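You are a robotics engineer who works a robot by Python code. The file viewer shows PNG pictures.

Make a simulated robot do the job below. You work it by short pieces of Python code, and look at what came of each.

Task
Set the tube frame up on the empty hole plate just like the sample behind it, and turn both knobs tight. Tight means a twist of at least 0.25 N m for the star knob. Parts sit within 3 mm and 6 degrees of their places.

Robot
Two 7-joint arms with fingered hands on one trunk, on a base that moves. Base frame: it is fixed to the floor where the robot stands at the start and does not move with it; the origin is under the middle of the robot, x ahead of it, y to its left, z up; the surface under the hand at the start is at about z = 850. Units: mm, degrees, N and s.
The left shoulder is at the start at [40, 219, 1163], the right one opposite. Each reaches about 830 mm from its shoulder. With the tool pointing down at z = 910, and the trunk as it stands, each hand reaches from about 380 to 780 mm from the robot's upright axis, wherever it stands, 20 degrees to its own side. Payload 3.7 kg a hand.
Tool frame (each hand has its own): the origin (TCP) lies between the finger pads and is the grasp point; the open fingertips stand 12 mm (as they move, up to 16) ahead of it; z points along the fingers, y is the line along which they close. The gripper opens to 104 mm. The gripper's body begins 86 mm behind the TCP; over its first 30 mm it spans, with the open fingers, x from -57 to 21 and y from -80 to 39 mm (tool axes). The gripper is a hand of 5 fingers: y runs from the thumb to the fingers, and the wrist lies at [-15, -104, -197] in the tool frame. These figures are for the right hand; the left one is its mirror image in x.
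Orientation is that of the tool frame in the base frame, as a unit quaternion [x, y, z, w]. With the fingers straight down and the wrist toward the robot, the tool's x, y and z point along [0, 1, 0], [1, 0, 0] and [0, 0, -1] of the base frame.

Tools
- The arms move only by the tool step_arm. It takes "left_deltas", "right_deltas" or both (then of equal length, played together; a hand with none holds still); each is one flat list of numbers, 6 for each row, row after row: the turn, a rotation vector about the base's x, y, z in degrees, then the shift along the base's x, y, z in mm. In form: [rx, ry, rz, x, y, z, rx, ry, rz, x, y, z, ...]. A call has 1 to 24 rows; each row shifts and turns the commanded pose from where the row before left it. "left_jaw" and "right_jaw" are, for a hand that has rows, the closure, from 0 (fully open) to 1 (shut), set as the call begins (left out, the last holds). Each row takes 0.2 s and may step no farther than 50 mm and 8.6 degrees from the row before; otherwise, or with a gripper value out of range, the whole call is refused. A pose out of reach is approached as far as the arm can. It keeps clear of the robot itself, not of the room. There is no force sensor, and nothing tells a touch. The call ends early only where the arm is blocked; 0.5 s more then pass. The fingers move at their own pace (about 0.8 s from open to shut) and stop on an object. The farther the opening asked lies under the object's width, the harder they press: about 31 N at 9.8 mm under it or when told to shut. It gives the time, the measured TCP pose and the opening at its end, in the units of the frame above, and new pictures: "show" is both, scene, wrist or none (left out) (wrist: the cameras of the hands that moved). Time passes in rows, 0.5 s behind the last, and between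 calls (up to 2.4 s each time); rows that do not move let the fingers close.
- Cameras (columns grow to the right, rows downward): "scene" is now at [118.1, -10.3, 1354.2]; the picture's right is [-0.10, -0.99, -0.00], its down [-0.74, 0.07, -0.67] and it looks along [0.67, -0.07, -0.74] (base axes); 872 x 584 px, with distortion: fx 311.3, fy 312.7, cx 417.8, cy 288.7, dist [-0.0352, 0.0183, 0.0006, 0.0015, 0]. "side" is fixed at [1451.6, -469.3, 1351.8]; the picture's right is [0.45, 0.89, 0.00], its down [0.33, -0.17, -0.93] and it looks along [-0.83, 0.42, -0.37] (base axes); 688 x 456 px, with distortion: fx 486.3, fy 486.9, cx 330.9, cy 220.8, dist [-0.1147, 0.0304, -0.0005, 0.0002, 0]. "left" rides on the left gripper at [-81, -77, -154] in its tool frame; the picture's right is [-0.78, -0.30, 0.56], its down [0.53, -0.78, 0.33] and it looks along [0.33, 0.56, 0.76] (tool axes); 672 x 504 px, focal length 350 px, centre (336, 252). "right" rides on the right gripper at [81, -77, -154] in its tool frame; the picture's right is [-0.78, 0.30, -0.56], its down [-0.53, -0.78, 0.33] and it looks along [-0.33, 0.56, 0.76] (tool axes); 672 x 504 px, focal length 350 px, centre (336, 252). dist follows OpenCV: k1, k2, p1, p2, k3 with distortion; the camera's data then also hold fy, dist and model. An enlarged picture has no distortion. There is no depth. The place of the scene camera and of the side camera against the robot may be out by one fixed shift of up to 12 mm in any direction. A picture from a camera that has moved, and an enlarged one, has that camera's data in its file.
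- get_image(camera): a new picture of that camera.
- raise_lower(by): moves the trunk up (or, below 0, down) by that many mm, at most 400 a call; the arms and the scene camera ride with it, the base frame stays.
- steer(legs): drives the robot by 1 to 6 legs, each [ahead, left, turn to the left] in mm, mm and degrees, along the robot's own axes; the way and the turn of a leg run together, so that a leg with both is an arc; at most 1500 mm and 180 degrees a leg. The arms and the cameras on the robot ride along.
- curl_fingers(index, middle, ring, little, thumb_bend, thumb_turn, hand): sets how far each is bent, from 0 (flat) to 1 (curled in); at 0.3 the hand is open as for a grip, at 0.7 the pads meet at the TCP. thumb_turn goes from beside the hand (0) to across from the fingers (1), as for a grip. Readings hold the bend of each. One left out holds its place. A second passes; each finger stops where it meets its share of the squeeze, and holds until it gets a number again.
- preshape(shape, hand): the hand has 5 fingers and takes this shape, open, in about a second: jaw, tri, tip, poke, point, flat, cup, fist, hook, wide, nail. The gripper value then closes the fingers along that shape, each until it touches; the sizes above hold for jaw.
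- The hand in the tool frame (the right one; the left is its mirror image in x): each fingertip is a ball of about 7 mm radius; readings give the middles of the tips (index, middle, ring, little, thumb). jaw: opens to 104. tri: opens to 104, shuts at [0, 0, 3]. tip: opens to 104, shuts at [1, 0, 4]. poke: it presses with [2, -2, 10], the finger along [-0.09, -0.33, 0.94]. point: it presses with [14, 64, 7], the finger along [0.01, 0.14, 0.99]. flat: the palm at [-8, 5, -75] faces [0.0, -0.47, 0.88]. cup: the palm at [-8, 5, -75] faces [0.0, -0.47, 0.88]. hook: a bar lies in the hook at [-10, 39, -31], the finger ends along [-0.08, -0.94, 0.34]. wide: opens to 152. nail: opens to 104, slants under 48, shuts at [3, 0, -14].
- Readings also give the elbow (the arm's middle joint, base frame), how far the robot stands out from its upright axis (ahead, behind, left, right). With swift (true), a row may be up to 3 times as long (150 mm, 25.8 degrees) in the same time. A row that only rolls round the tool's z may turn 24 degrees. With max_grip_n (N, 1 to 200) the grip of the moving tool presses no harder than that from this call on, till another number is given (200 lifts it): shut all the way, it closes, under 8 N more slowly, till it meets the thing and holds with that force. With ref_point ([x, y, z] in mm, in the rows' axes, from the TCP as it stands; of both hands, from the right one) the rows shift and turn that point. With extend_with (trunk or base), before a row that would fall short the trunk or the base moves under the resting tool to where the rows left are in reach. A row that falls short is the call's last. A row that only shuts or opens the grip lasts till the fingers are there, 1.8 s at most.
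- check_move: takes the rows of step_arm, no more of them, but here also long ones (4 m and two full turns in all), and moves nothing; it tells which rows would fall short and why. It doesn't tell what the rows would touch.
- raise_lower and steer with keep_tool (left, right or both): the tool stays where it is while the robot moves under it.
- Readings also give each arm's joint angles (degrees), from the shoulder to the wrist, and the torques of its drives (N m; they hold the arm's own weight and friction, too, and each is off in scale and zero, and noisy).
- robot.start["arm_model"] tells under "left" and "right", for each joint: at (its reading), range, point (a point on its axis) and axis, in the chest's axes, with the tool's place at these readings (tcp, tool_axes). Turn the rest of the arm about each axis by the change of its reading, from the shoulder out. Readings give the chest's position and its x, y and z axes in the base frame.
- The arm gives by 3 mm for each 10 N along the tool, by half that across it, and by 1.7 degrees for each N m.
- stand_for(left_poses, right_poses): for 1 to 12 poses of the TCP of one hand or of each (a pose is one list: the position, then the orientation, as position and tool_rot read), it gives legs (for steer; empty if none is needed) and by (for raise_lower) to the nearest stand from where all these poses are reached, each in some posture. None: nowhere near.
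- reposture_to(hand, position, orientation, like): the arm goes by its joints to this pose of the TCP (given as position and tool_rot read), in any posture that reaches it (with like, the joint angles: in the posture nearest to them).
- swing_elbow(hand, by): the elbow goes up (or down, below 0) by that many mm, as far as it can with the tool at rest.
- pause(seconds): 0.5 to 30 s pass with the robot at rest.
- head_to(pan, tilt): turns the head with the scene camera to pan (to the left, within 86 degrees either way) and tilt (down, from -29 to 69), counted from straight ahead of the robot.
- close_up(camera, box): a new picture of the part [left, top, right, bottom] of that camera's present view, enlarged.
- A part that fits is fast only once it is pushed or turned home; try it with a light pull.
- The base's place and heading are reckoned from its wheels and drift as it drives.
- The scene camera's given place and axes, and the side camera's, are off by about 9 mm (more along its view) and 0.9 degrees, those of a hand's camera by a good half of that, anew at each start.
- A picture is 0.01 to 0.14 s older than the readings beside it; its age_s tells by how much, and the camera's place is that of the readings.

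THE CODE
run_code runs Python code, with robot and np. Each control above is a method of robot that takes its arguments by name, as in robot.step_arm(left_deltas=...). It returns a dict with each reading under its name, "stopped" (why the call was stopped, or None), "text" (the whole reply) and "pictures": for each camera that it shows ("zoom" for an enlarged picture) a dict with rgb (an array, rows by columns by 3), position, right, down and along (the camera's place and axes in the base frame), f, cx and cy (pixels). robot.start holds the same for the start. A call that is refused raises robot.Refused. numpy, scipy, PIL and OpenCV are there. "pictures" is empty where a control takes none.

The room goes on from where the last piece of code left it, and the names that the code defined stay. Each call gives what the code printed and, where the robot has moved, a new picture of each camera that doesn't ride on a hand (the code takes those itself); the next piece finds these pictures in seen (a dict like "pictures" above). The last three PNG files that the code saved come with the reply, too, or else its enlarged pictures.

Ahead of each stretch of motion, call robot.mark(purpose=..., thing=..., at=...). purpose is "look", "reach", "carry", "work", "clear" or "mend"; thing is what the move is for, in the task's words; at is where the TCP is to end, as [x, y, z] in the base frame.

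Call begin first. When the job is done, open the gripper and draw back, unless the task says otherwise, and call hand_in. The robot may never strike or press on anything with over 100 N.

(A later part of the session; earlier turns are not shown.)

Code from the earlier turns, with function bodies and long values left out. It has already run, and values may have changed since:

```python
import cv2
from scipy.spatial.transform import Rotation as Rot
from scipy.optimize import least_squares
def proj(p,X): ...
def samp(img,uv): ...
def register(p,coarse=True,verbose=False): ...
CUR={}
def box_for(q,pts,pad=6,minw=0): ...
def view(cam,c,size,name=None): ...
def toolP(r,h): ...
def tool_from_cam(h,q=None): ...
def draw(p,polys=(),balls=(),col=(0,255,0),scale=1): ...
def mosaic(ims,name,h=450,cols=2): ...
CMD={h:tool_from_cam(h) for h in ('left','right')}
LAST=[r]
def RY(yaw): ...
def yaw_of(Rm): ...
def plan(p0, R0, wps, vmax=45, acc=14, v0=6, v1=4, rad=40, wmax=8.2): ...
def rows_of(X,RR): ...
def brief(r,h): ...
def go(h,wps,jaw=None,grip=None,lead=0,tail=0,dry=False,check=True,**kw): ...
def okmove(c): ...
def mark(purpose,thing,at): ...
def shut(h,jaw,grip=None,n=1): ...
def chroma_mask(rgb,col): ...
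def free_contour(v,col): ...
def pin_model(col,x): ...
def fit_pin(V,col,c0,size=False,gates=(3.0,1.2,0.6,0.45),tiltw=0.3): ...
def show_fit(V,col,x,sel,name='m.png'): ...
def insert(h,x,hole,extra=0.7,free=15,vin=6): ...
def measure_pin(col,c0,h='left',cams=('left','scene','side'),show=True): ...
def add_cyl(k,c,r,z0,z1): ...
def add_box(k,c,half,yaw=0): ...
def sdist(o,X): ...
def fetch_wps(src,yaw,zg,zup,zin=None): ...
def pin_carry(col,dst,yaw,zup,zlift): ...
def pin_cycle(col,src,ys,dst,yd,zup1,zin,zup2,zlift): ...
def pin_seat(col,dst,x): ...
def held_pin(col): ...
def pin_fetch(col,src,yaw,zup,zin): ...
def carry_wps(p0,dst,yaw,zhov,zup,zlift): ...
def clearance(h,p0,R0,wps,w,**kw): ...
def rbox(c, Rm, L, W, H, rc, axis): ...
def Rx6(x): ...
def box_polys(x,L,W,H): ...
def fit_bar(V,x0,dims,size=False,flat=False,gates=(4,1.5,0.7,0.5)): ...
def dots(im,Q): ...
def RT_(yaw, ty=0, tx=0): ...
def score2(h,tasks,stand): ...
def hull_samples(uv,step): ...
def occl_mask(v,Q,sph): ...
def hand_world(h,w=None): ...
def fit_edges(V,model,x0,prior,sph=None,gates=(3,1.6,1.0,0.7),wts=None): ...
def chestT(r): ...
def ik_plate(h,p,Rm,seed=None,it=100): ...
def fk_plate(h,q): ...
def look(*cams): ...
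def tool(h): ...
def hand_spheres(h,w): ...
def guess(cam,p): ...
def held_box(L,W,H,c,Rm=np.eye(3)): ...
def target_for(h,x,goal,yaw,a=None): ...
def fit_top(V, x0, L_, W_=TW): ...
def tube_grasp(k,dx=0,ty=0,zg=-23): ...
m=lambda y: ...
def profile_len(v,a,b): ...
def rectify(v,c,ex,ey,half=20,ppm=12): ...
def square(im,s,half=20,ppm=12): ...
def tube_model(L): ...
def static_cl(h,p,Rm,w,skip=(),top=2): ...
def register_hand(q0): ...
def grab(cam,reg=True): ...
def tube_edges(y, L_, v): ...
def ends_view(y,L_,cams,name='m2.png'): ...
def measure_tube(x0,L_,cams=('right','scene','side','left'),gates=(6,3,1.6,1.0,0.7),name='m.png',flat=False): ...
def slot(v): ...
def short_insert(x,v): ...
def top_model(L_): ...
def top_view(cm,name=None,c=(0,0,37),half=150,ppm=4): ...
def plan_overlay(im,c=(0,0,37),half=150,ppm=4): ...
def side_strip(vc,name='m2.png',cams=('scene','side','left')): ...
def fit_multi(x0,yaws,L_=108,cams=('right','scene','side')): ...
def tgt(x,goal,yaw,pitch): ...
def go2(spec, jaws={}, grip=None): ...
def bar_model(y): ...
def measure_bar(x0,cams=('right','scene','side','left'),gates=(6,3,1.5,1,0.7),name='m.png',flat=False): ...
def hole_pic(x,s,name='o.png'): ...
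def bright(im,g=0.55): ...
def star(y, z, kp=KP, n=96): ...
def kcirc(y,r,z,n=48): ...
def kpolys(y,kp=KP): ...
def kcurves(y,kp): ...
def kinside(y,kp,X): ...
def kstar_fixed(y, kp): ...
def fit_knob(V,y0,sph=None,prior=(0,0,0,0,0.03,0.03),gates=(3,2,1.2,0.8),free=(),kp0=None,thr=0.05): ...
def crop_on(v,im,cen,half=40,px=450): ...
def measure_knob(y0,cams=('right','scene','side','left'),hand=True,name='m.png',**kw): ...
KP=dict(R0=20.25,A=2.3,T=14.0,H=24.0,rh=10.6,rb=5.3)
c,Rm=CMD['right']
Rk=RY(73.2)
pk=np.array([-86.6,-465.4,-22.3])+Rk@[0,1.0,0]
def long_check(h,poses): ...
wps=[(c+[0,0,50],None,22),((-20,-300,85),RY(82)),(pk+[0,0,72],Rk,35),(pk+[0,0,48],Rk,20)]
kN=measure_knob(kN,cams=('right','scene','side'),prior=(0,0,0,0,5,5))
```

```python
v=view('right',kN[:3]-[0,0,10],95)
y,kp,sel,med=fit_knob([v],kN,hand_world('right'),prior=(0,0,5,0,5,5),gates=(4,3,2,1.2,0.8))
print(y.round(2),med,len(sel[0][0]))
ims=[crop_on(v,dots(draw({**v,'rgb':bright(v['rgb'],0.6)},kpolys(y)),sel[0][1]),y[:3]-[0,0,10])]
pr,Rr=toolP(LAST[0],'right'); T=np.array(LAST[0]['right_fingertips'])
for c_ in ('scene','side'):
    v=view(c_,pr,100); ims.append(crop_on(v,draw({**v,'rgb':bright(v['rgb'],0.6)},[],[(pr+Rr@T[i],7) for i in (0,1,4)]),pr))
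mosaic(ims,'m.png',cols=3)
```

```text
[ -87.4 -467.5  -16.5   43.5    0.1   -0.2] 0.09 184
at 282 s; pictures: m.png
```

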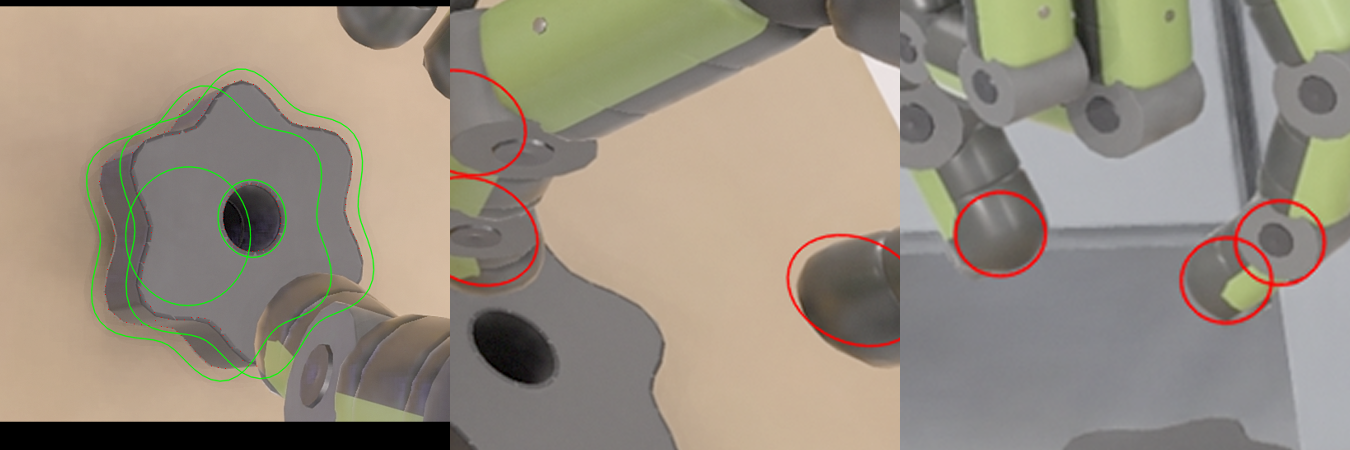

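```python
go('right',[(pk+[0.5,-0.6,25],Rk,12),(pk+[0.5,-0.6,0],Rk,10)],jaw=0.45,v0=5,v1=3,acc=6)
look('right','scene','side'); print(LAST[0]['right_fingertips'])
def tips_pic(y,cams=('right','scene','side'),name='m.png'):
    pr,Rr=toolP(LAST[0],'right'); T=np.array(LAST[0]['right_fingertips']); ims=[]
    for c_ in cams:
        v=view(c_,y[:3],110); ims.append(crop_on(v,draw({**v,'rgb':bright(v['rgb'],0.6)},kpolys(y,KP)[:1],[(pr+Rr@T[i],7) for i in (0,1,4)]),y[:3],half=50))
    mosaic(ims,name,cols=3)
tips_pic(kN)
```

```text
t=283.3 right read [ -85.3 -464.2  -23.7] yaw 73.2 tilt [ 0.  -0.2] cmd [ -85.8 -465.   -22.3] gap 55.4 q [102, 113, -118, 124, 108, -56, -61] stopped: None
  reg [('right', 0, 9), ('scene', 13, 0.06)]
[[9.4, 35.3, 4.2], [-9.2, 35.1, 4.0], [-24.6, -7.5, -55.9], [-36.5, -8.1, -61.1], [0.6, -35.9, 2.6]]
at 283 s; pictures: scene, side, m.png
```

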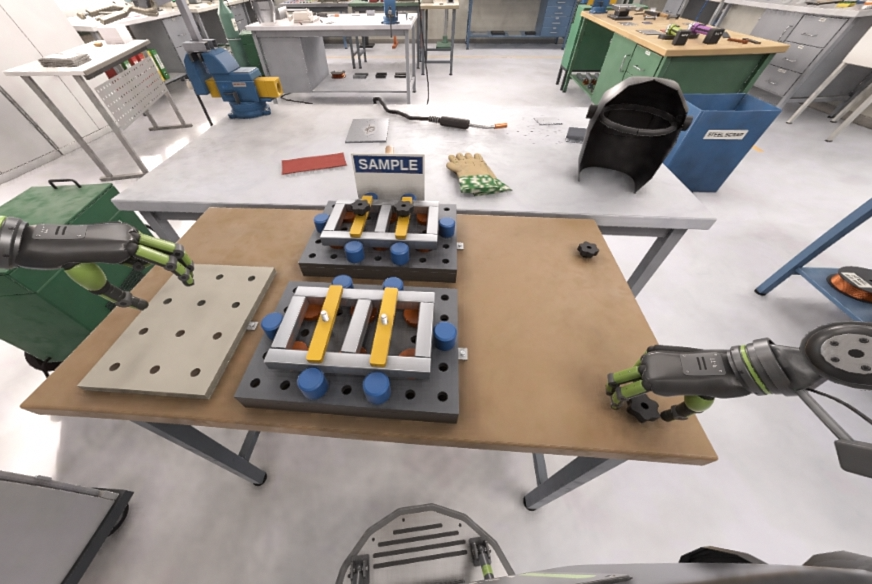

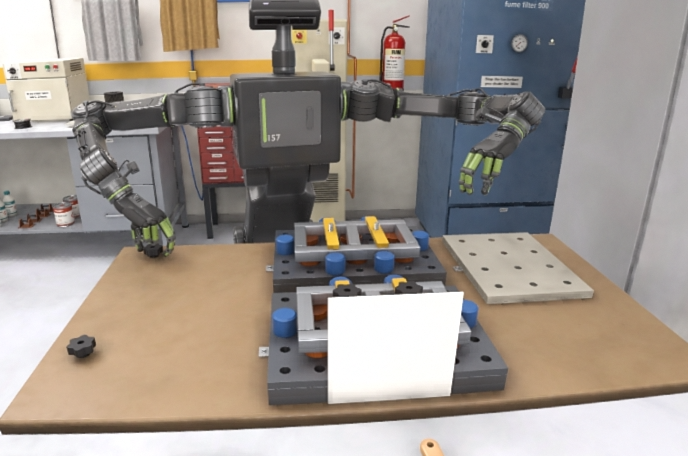

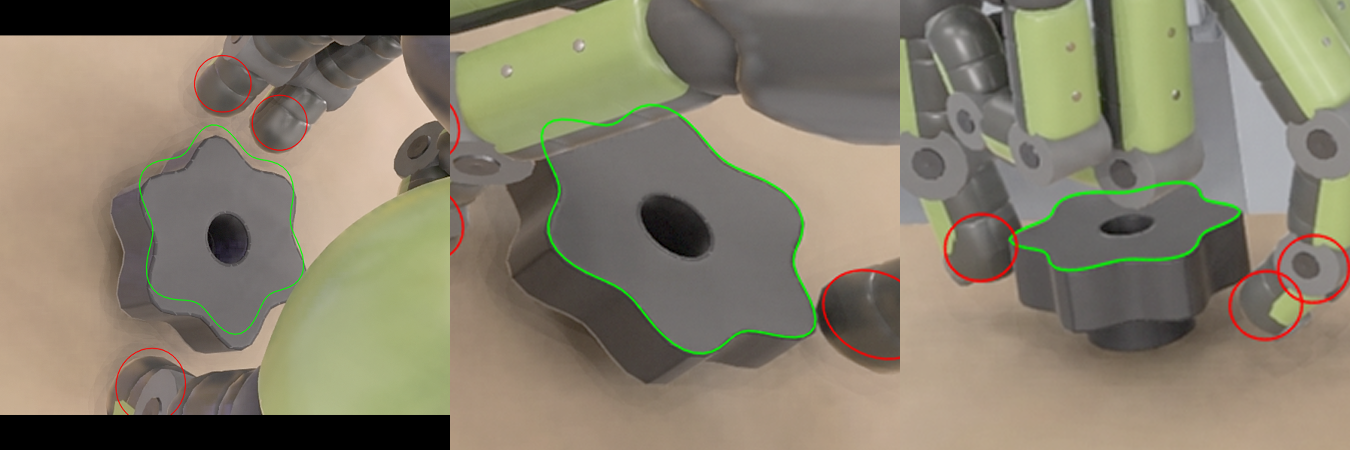

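```python
shut('right',1.0,16)
mark('carry','star knob',(0,50,84))
c,Rm=CMD['right']
go('right',[(c+[0,0,25],None,10)],v0=4,v1=8,acc=5)
look('right','scene','side'); print(LAST[0]['right_fingertips'])
k=measure_knob(kN+[0,0,24.5,0,0,0],cams=('scene','side'),name='n.png')
tips_pic(k)
pr,Rr=toolP(LAST[0],'right'); print('knob top in tool',Rr.T@(k[:3]-pr), 'in cmd',CMD['right'][1].T@(k[:3]-CMD['right'][0]))
```

```text
t=284.6 right read [ -85.4 -464.2  -23.5] yaw 73.2 tilt [ 0.  -0.2] cmd [ -85.8 -465.   -22.3] gap 35.7 q [102, 113, -118, 124, 108, -56, -61] stopped: None
  tips [[9.2, 23.3, 3.7], [-8.9, 24.3, 4.4], [-25.7, -7.1, -56.8], [-36.3, -7.8, -63.8], [0.1, -26.1, 2.9]]
t=285.7 right read [ -86.6 -463.9    0.7] yaw 73.2 tilt [ 0.1 -0.2] cmd [ -85.8 -465.     2.7] gap 34.6 q [104, 114, -114, 126, 109, -61, -58] stopped: None
  reg [('right', 0, 9), ('scene', 13, 0.06)]
[[9.2, 23.3, 3.7], [-8.9, 24.3, 4.4], [-24.6, -5.4, -63.9], [-36.7, -6.4, -69.7], [0.1, -26.1, 2.9]]
  knob [-87.01, -463.73, 7.79, 43.32, -1.06, 0.1] [131, 149] 0.14 bore bottom [-87.05, -464.17, -16.2] {}
knob top in tool [ 0.5  0.1 -7.1] in cmd [ 1.5  0.9 -5.1]
at 286 s; pictures: scene, side, n.png, m.png
```

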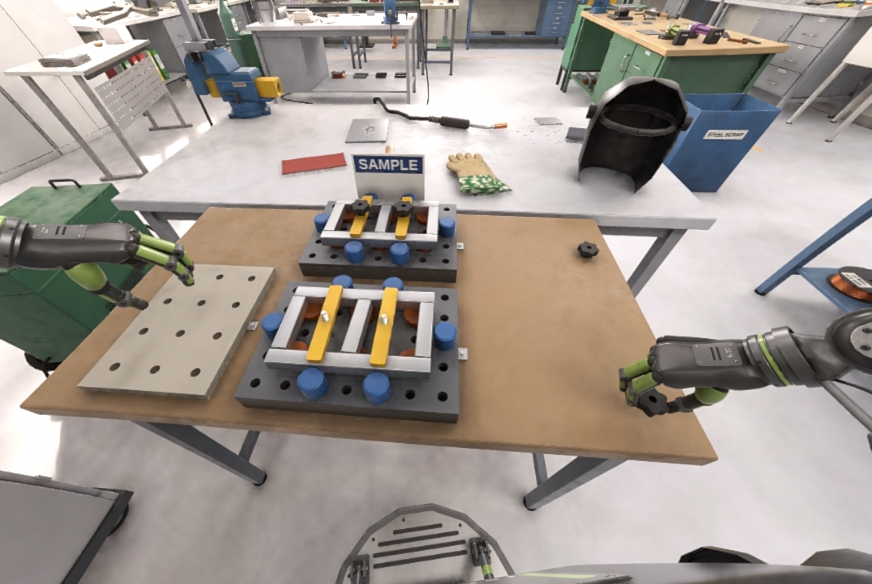

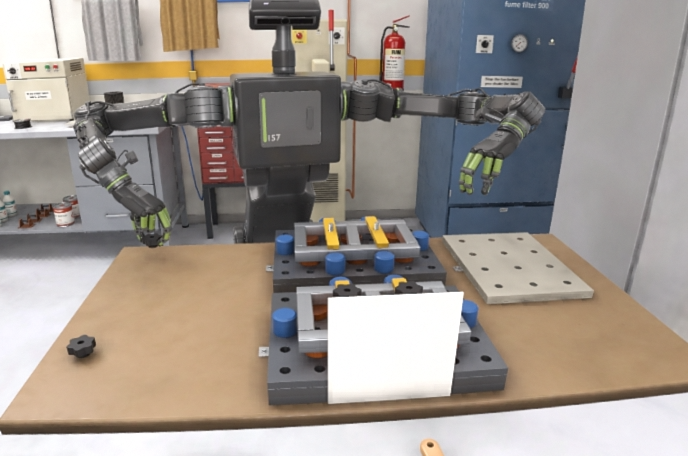

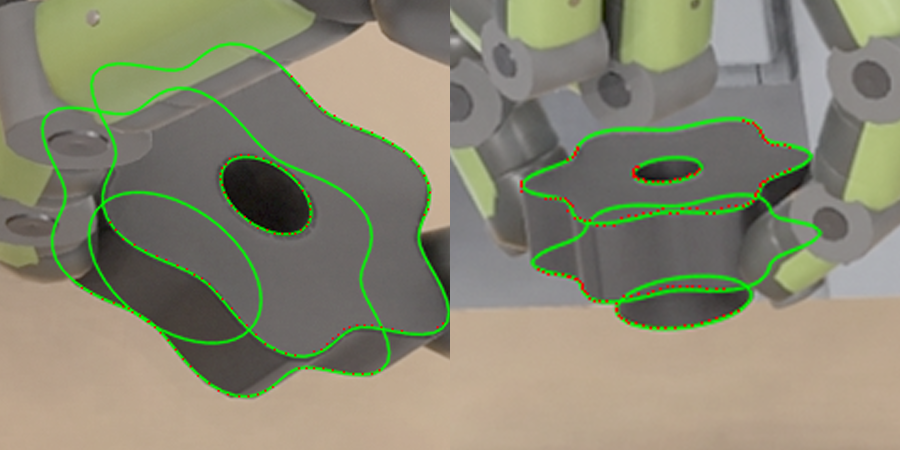

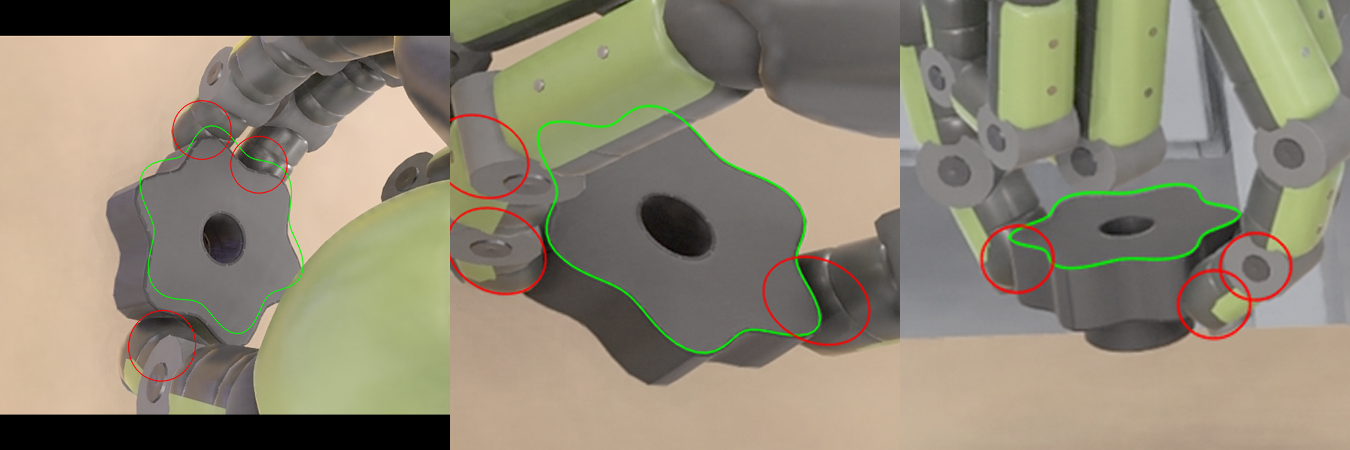

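```python
c,Rm=CMD['right']; R1=RY(150); p1=np.array([0,50,88.5])-R1@[0.7,0.3,0]
wps=[(c+[10,20,90],RY(80),35),((0,-20,128),RY(140)),(p1+[0,0,22],R1,25),(p1,R1,8)]
held=np.array([[0,0,1,23.],[0,0,8,11]])
print(clearance('right',c,Rm,wps,25,held=np.array([[0,0,8,11.]]),skip=('knobN',),top=4))
go('right',wps,dry=True,v1=2)
```

```text
[(6.2, 'studL', [2.0, 50.0, 88.0]), (22.5, 'barL', [2.0, 50.0, 88.0]), (25.7, 'table', [-85.0, -465.0, 3.0]), (42.8, 'studR', [-5.0, -56.0, 125.0])]
20 rows every row is in reach
right fingertips at the last pose, as now bent (base frame): [[600.0, 86.0, 976.0], [614.0, 98.0, 976.0], [645.0, 84.0, 1044.0], [655.0, 91.0, 1050.0], [637.0, 53.0, 977.0]]
at 286 s; pictures: scene, side
```

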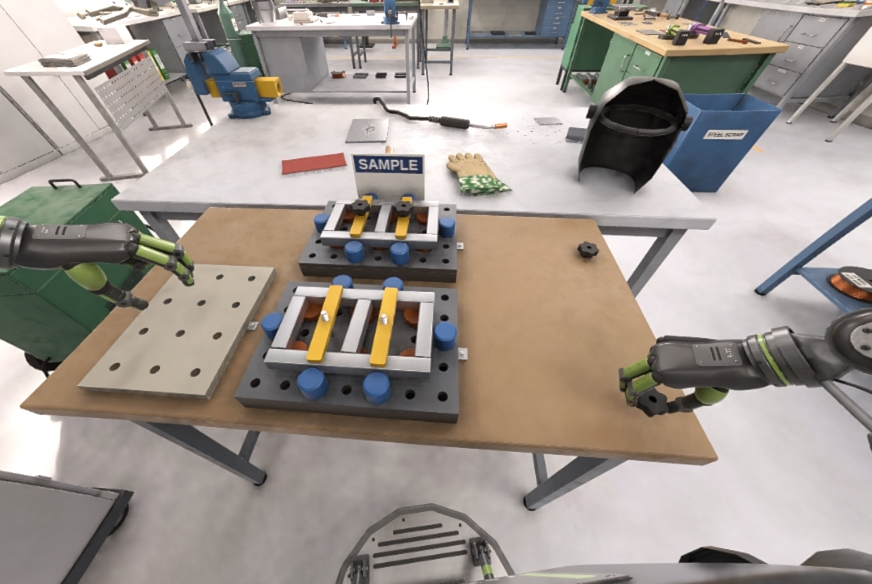

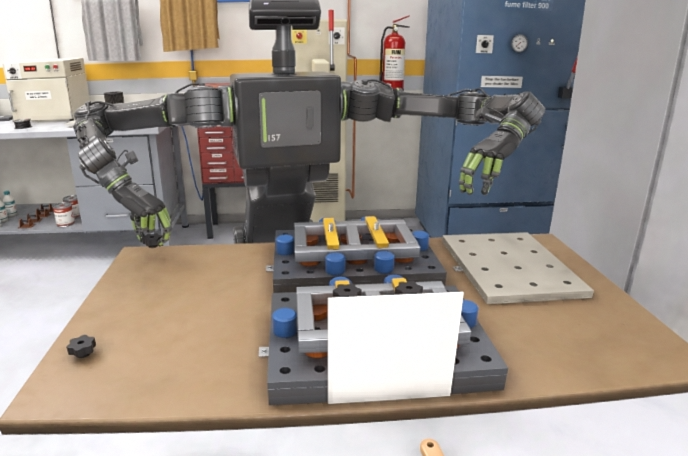

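```python
go('right',wps,v1=2)
look('right','scene','side','left'); tool('right'); print(LAST[0]['right_fingertips'])
k=measure_knob([0,50,93.5,43.3+76.8-120,0,0],gates=(4,3,2,1.2,0.8))
```

```text
t=290.8 right read [ 1.9 51.  87. ] yaw 150.1 tilt [ 0.1 -0.4] cmd [ 0.6 50.5 88.5] gap 34.0 q [92, -4, -91, 54, 129, -85, -83] stopped: None
  reg [('right', 0, 9), ('scene', 12, 0.04), ('left', 5, 0.04)]
  tool cam [ 1.9 51.  87. ] yaw 150.10 [ 0.1 -0.4] cam-read [-0. -0.  0.] cam-cmd [ 1.3  0.6 -1.5]
[[9.2, 23.3, 3.7], [-8.9, 24.3, 4.4], [-25.0, -4.4, -65.8], [-36.3, -4.7, -70.5], [0.1, -26.1, 2.9]]
  knob [2.54, 52.33, 93.34, 0.73, -1.6, 0.08] [165, 105, 104] 0.18 bore bottom [2.51, 51.66, 69.35] {}
at 291 s; pictures: scene, side, m.png
```

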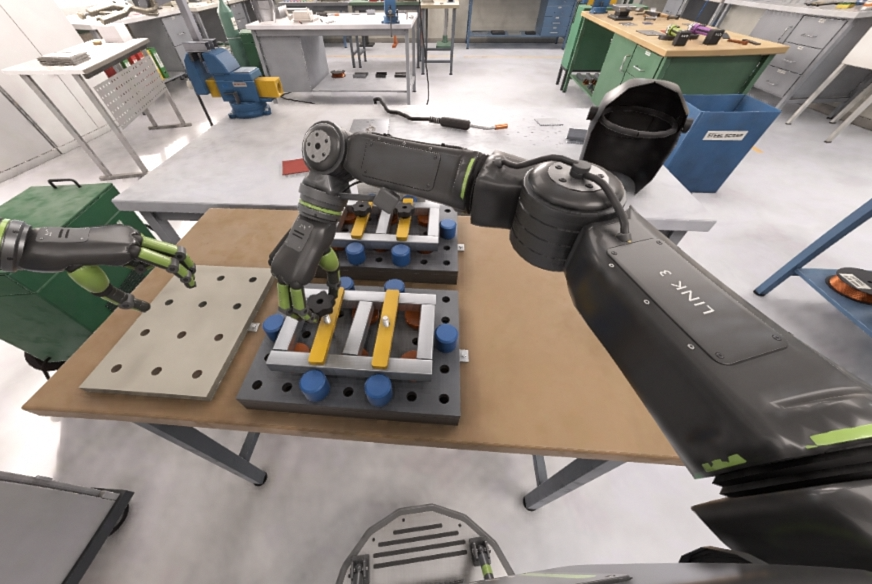

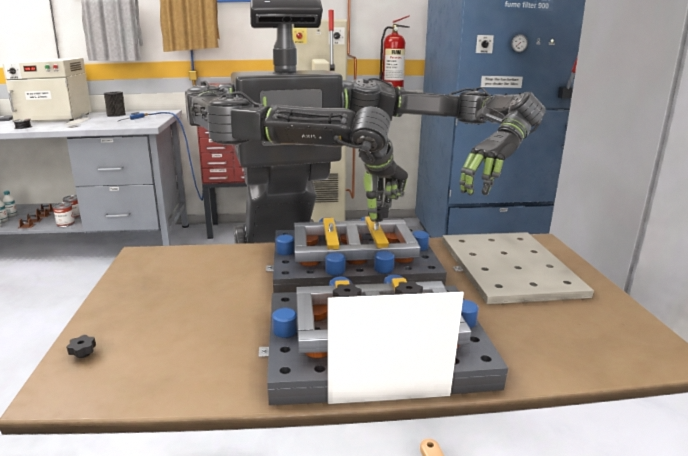

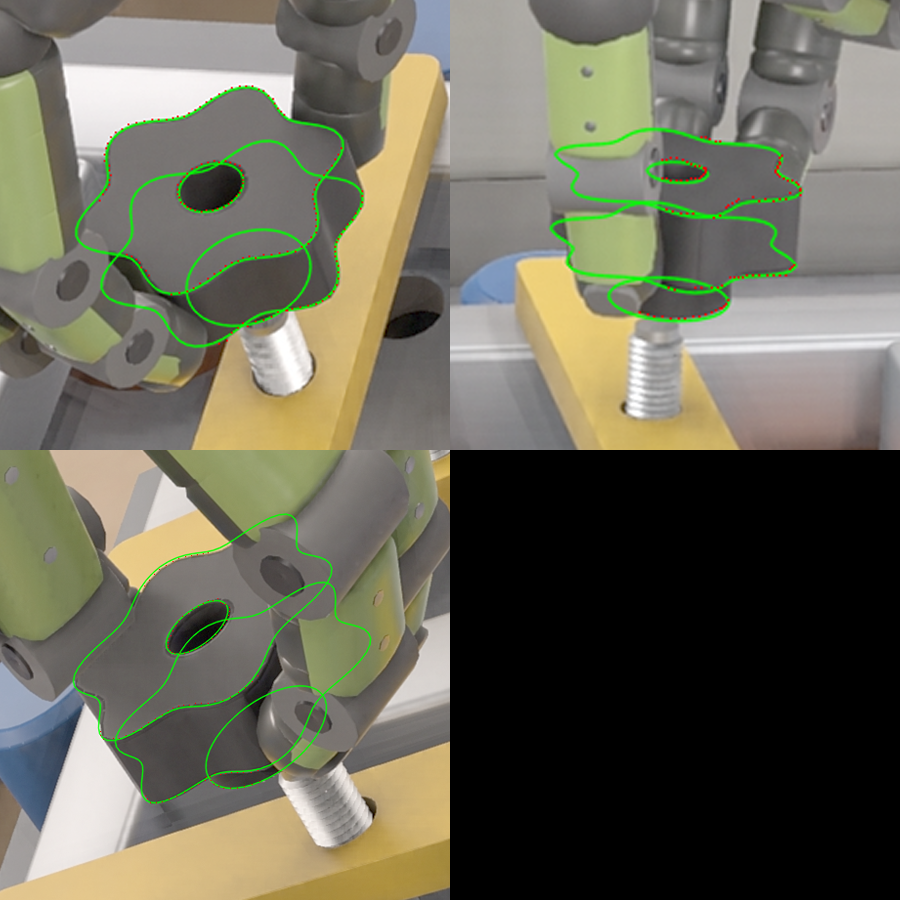

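```python
def knob_to(k,goal,level=1.0):
    # command that brings the bore's lower end to goal
    c,Rm=CMD['right']; b=kcirc(k,0,KP['H'])[0]; Rc=Rot.from_euler('xy',np.array(k[4:6])*level,degrees=True).as_matrix().T
    a=k[:3]+np.array([0,0,-5.5]); return c+(np.array(goal)+Rc@(a-b)-a),Rc@Rm
p,Rn=knob_to(k,(0,50,65.0)); print(p-CMD['right'][0])
go('right',[(p,Rn,2.5)],v0=2,v1=1.5,vmax=4,wmax=2.5)
look('right','scene','side','left')
k=measure_knob([0,50,89,0.7,0,0],gates=(3,2,1.2,0.8))
```

```text
[-2.5 -2.2 -4.3]
t=291.7 right read [-1.6 48.2 83.5] yaw 150.1 tilt [0.1 1.5] cmd [-1.9 48.3 84.2] gap 34.0 q [91, -2, -90, 58, 128, -83, -82] stopped: None
  reg [('right', 0, 9), ('scene', 12, 0.04), ('left', 6, 0.05)]
  knob [-1.16, 49.87, 89.47, 0.62, 0.15, -0.24] [146, 115, 107] 0.19 bore bottom [-1.05, 49.93, 65.47] {}
at 292 s; pictures: scene, side, m.png
```

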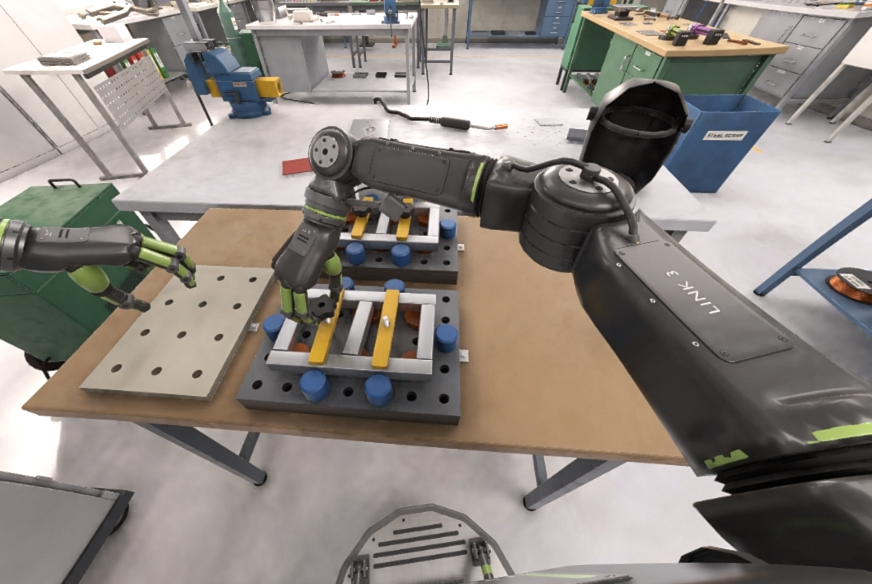

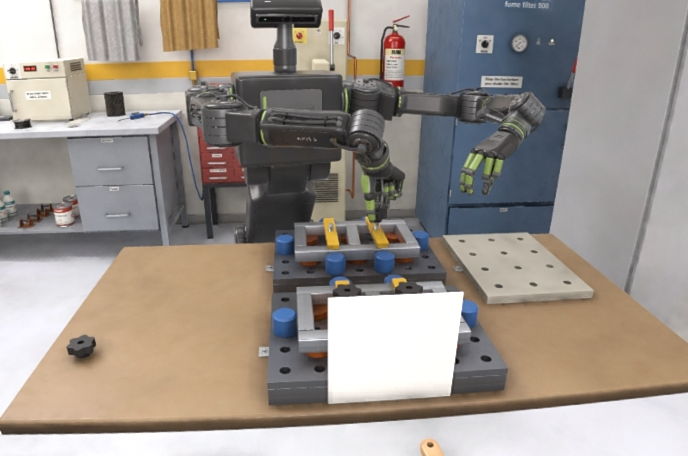

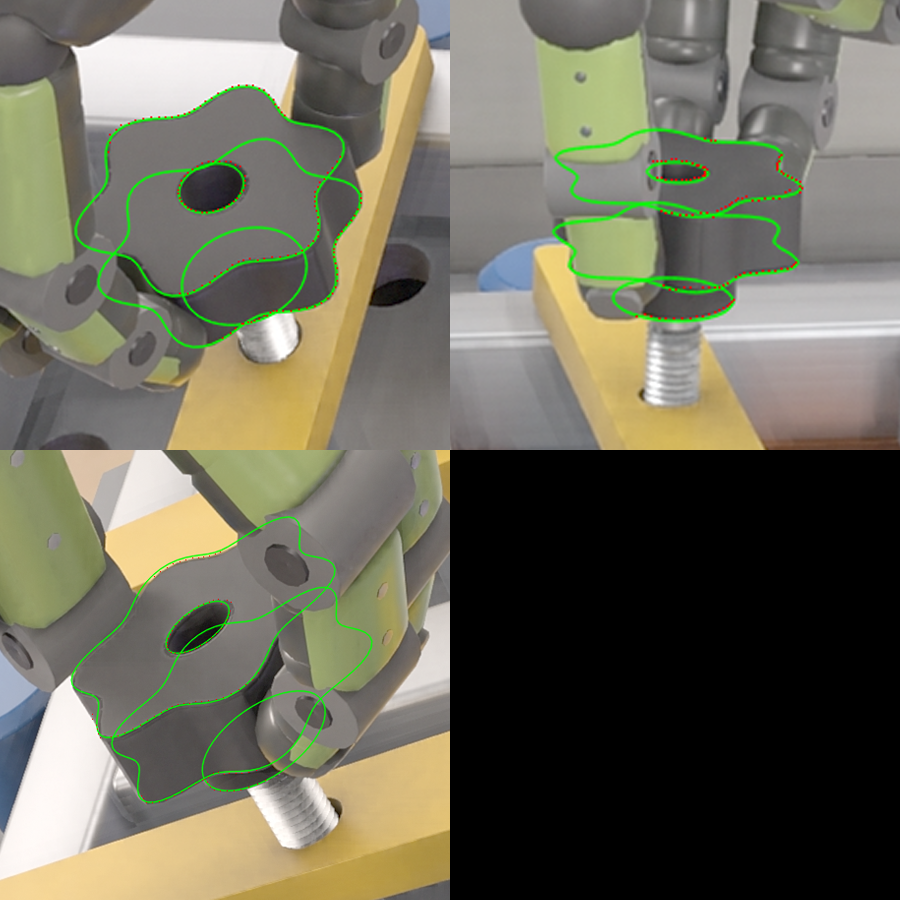

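```python
c,Rm=CMD['right']
go('right',[(c+[0.85,0.05,-1.2],None,1.5),(c+[0.85,0.05,-5.2],None,2)],v0=1.5,v1=1.5,vmax=4,rad=0.3)
look('right','scene','side','left')
k=measure_knob([0,50,85.5,0.7,0,0],gates=(3,2,1.2,0.8))
```

```text
t=292.6 right read [-0.8 48.4 78. ] yaw 150.1 tilt [0.1 1.5] cmd [-1.1 48.3 79. ] gap 34.0 q [91, -2, -90, 58, 128, -82, -83] stopped: None
  reg [('right', 0, 9), ('scene', 12, 0.05), ('left', 5, 0.05)]
  knob [-0.44, 49.5, 84.91, 1.01, 0.32, 0.06] [155, 112, 101] 0.2 bore bottom [-0.47, 49.63, 60.91] {}
at 293 s; pictures: scene, side, m.png
```

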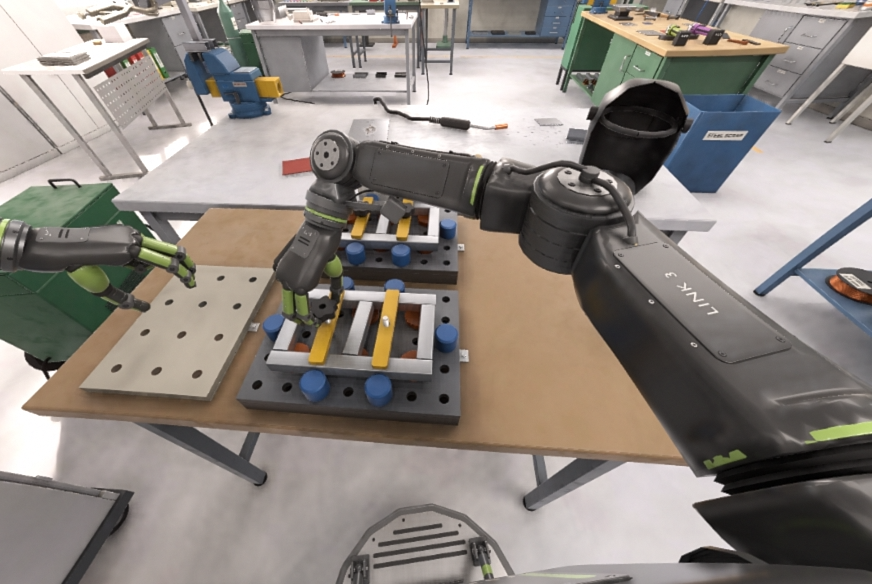

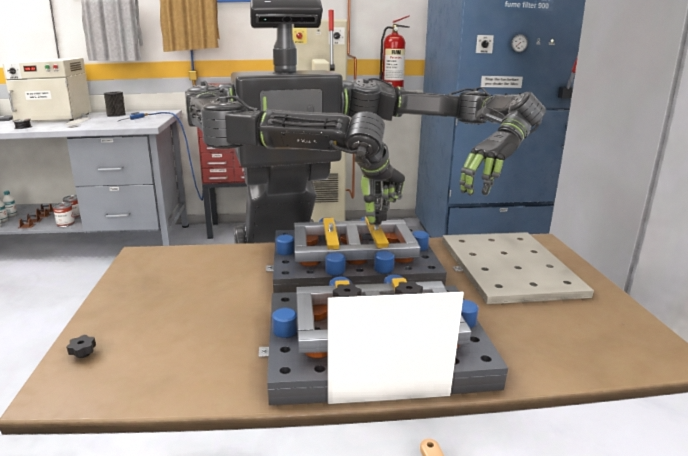

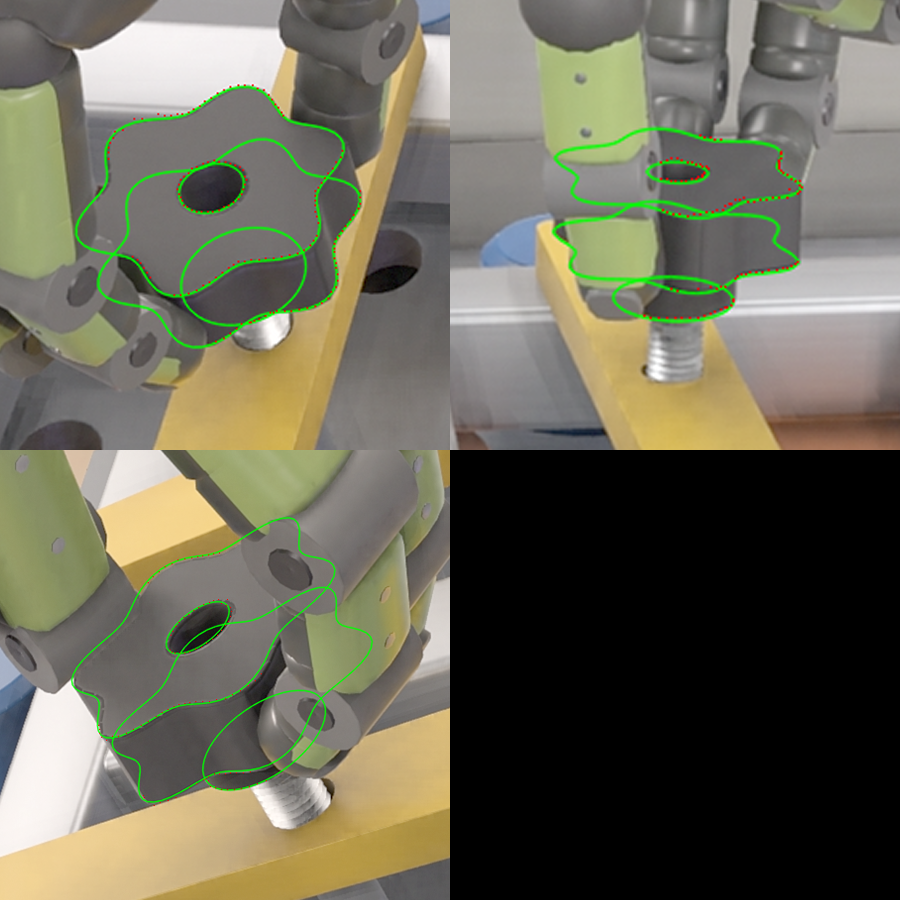

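```python
c,Rm=CMD['right']
go('right',[(c+[0.3,0.3,-4.0],None,2)],v0=2,v1=1.5,vmax=4)
look('right','scene','side','left')
k=measure_knob([0,50,82.5,1,0,0],gates=(3,2,1.2,0.8)); print(k[2]-CMD['right'][0][2],LAST[0]['right_joint torques'])
```

```text
t=293.4 right read [-1.5 49.1 75.6] yaw 150.1 tilt [0.1 1.5] cmd [-0.8 48.6 75. ] gap 34.0 q [90, -2, -91, 57, 128, -82, -83] stopped: None
  reg [('right', 1, 9), ('scene', 12, 0.04), ('left', 6, 0.03)]
  knob [-0.35, 50.23, 80.67, 0.75, -0.39, -0.31] [161, 115, 100] 0.24 bore bottom [-0.22, 50.07, 56.67] {}
5.707932051263484 [18.0, -0.34, 5.41, -0.51, 0.73, -0.01, 0.1]
at 293 s; pictures: scene, side, m.png
```

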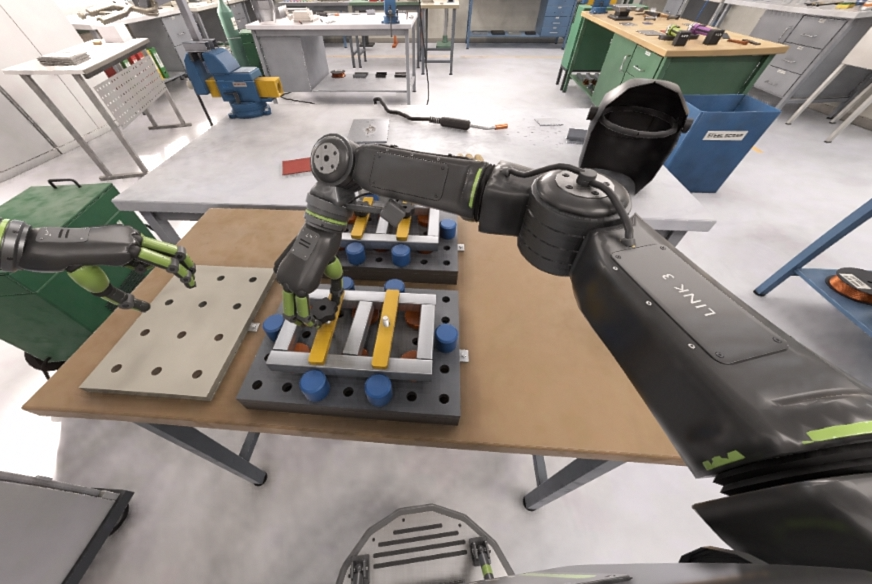

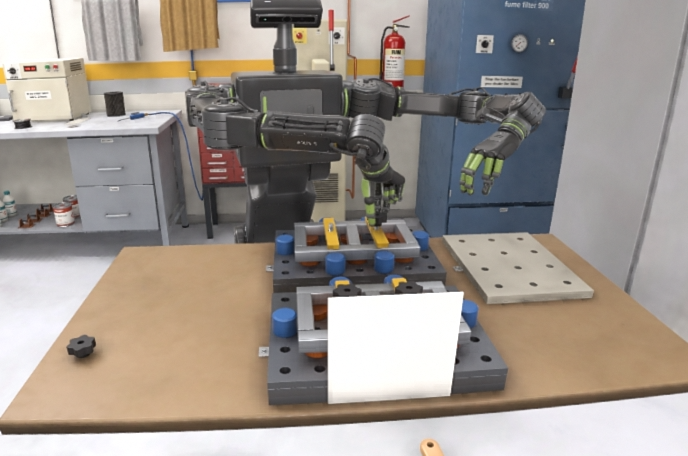

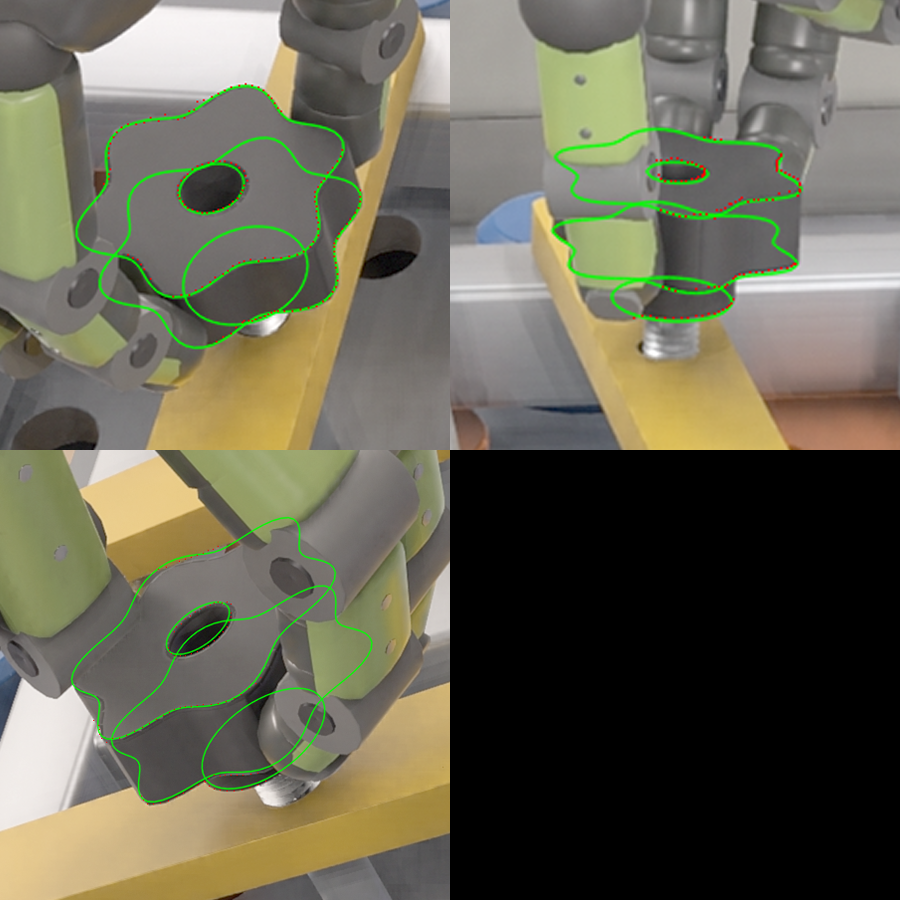

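```python
c,Rm=CMD['right']
go('right',[(c+[0.1,0,-4.5],None,2)],v0=2,v1=1.5,vmax=4)
look('right','scene','side','left')
k=measure_knob([0,50,77.5,1,0,0],gates=(3,2,1.2,0.8)); print(k[2]-CMD['right'][0][2],LAST[0]['right_joint torques'])
```

```text
t=294.4 right read [-0.7 48.6 70.6] yaw 150.1 tilt [0.1 1.5] cmd [-0.7 48.6 70.5] gap 34.0 q [90, -2, -91, 57, 127, -82, -83] stopped: None
  reg [('right', 0, 9), ('scene', 12, 0.05), ('left', 6, 0.04)]
  knob [-0.07, 50.25, 76.8, 0.82, -0.23, 0.02] [153, 112, 100] 0.21 bore bottom [-0.07, 50.15, 52.8] {}
6.33618791148443 [17.52, -0.63, 5.52, 0.4, 0.99, 0.08, 0.19]
at 294 s; pictures: scene, side, m.png
```

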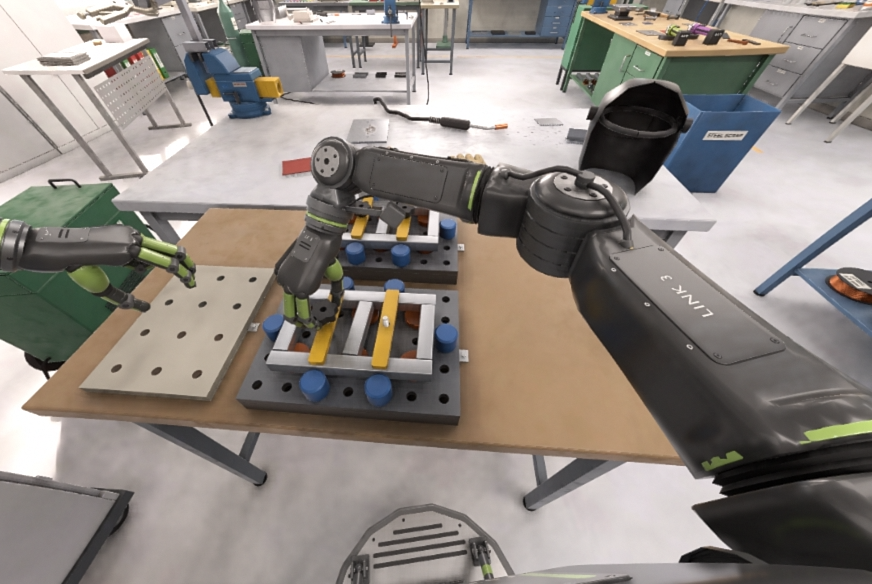

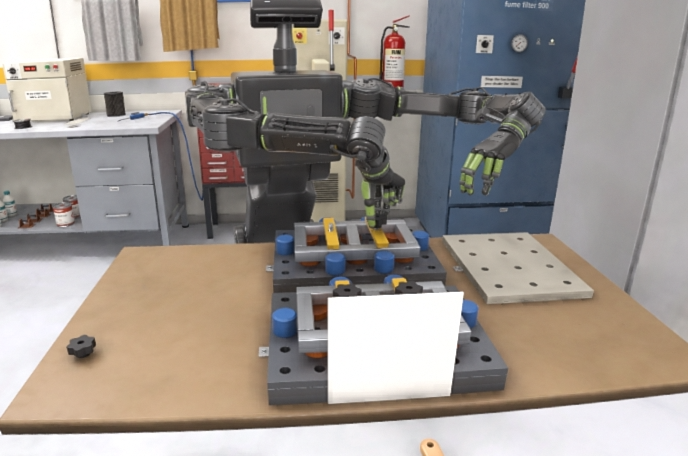

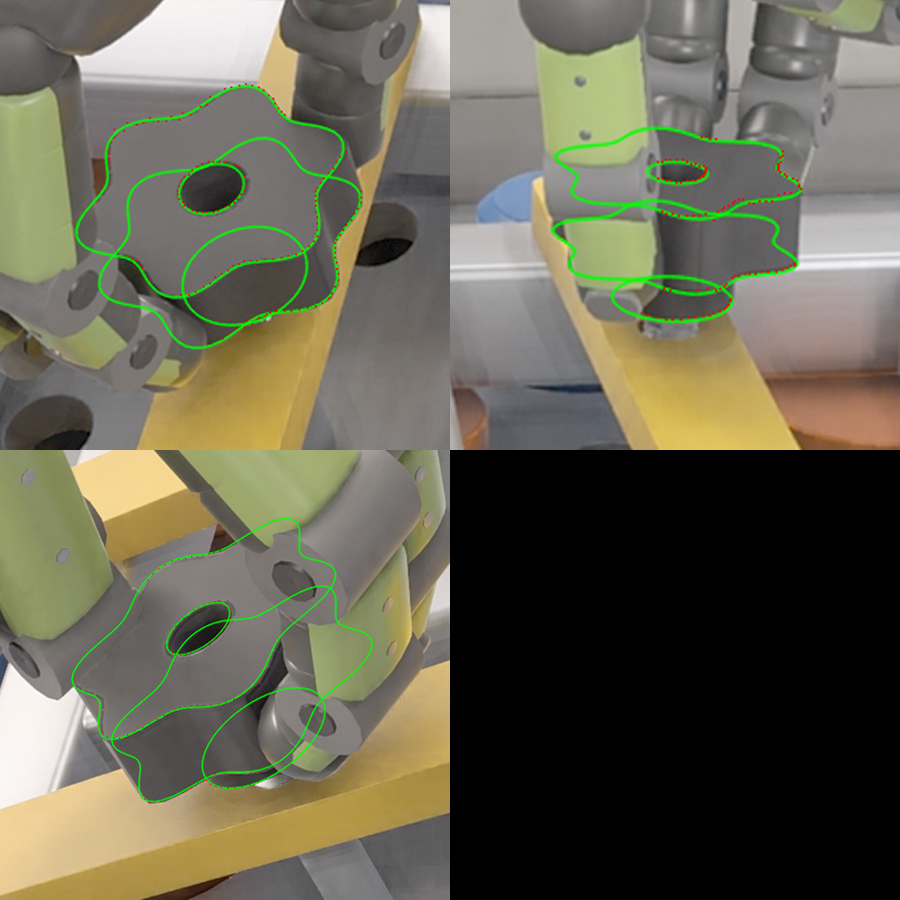

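```python
c,Rm=CMD['right']
go('right',[(c+[0,0,-2.5],None,2)],v0=1.5,v1=1.5,vmax=4)
look('right','scene','side','left')
k=measure_knob([0,50,76,1,0,0],gates=(3,2,1.2,0.8)); print(k[2]-CMD['right'][0][2],LAST[0]['right_joint torques'])
print([l for l in LAST[0]['text'].split('\n') if 'allow' in l])
```

```text
t=295.1 right read [-0.7 48.6 70.2] yaw 150.1 tilt [0.1 1.5] cmd [-0.7 48.6 68. ] gap 34.0 q [90, -2, -91, 57, 127, -82, -83] stopped: None
  reg [('right', 0, 9), ('scene', 12, 0.04), ('left', 6, 0.03)]
  knob [-0.09, 50.22, 76.72, 0.76, -0.21, 0.05] [150, 108, 97] 0.21 bore bottom [-0.11, 50.13, 52.72] {}
8.75880984264596 [15.71, -0.46, 4.2, 0.3, 0.47, 0.3, 0.08]
["right joints allow a turn about the tool's z of: [70.0, -40.0]"]
at 295 s; pictures: scene, side, m.png
```

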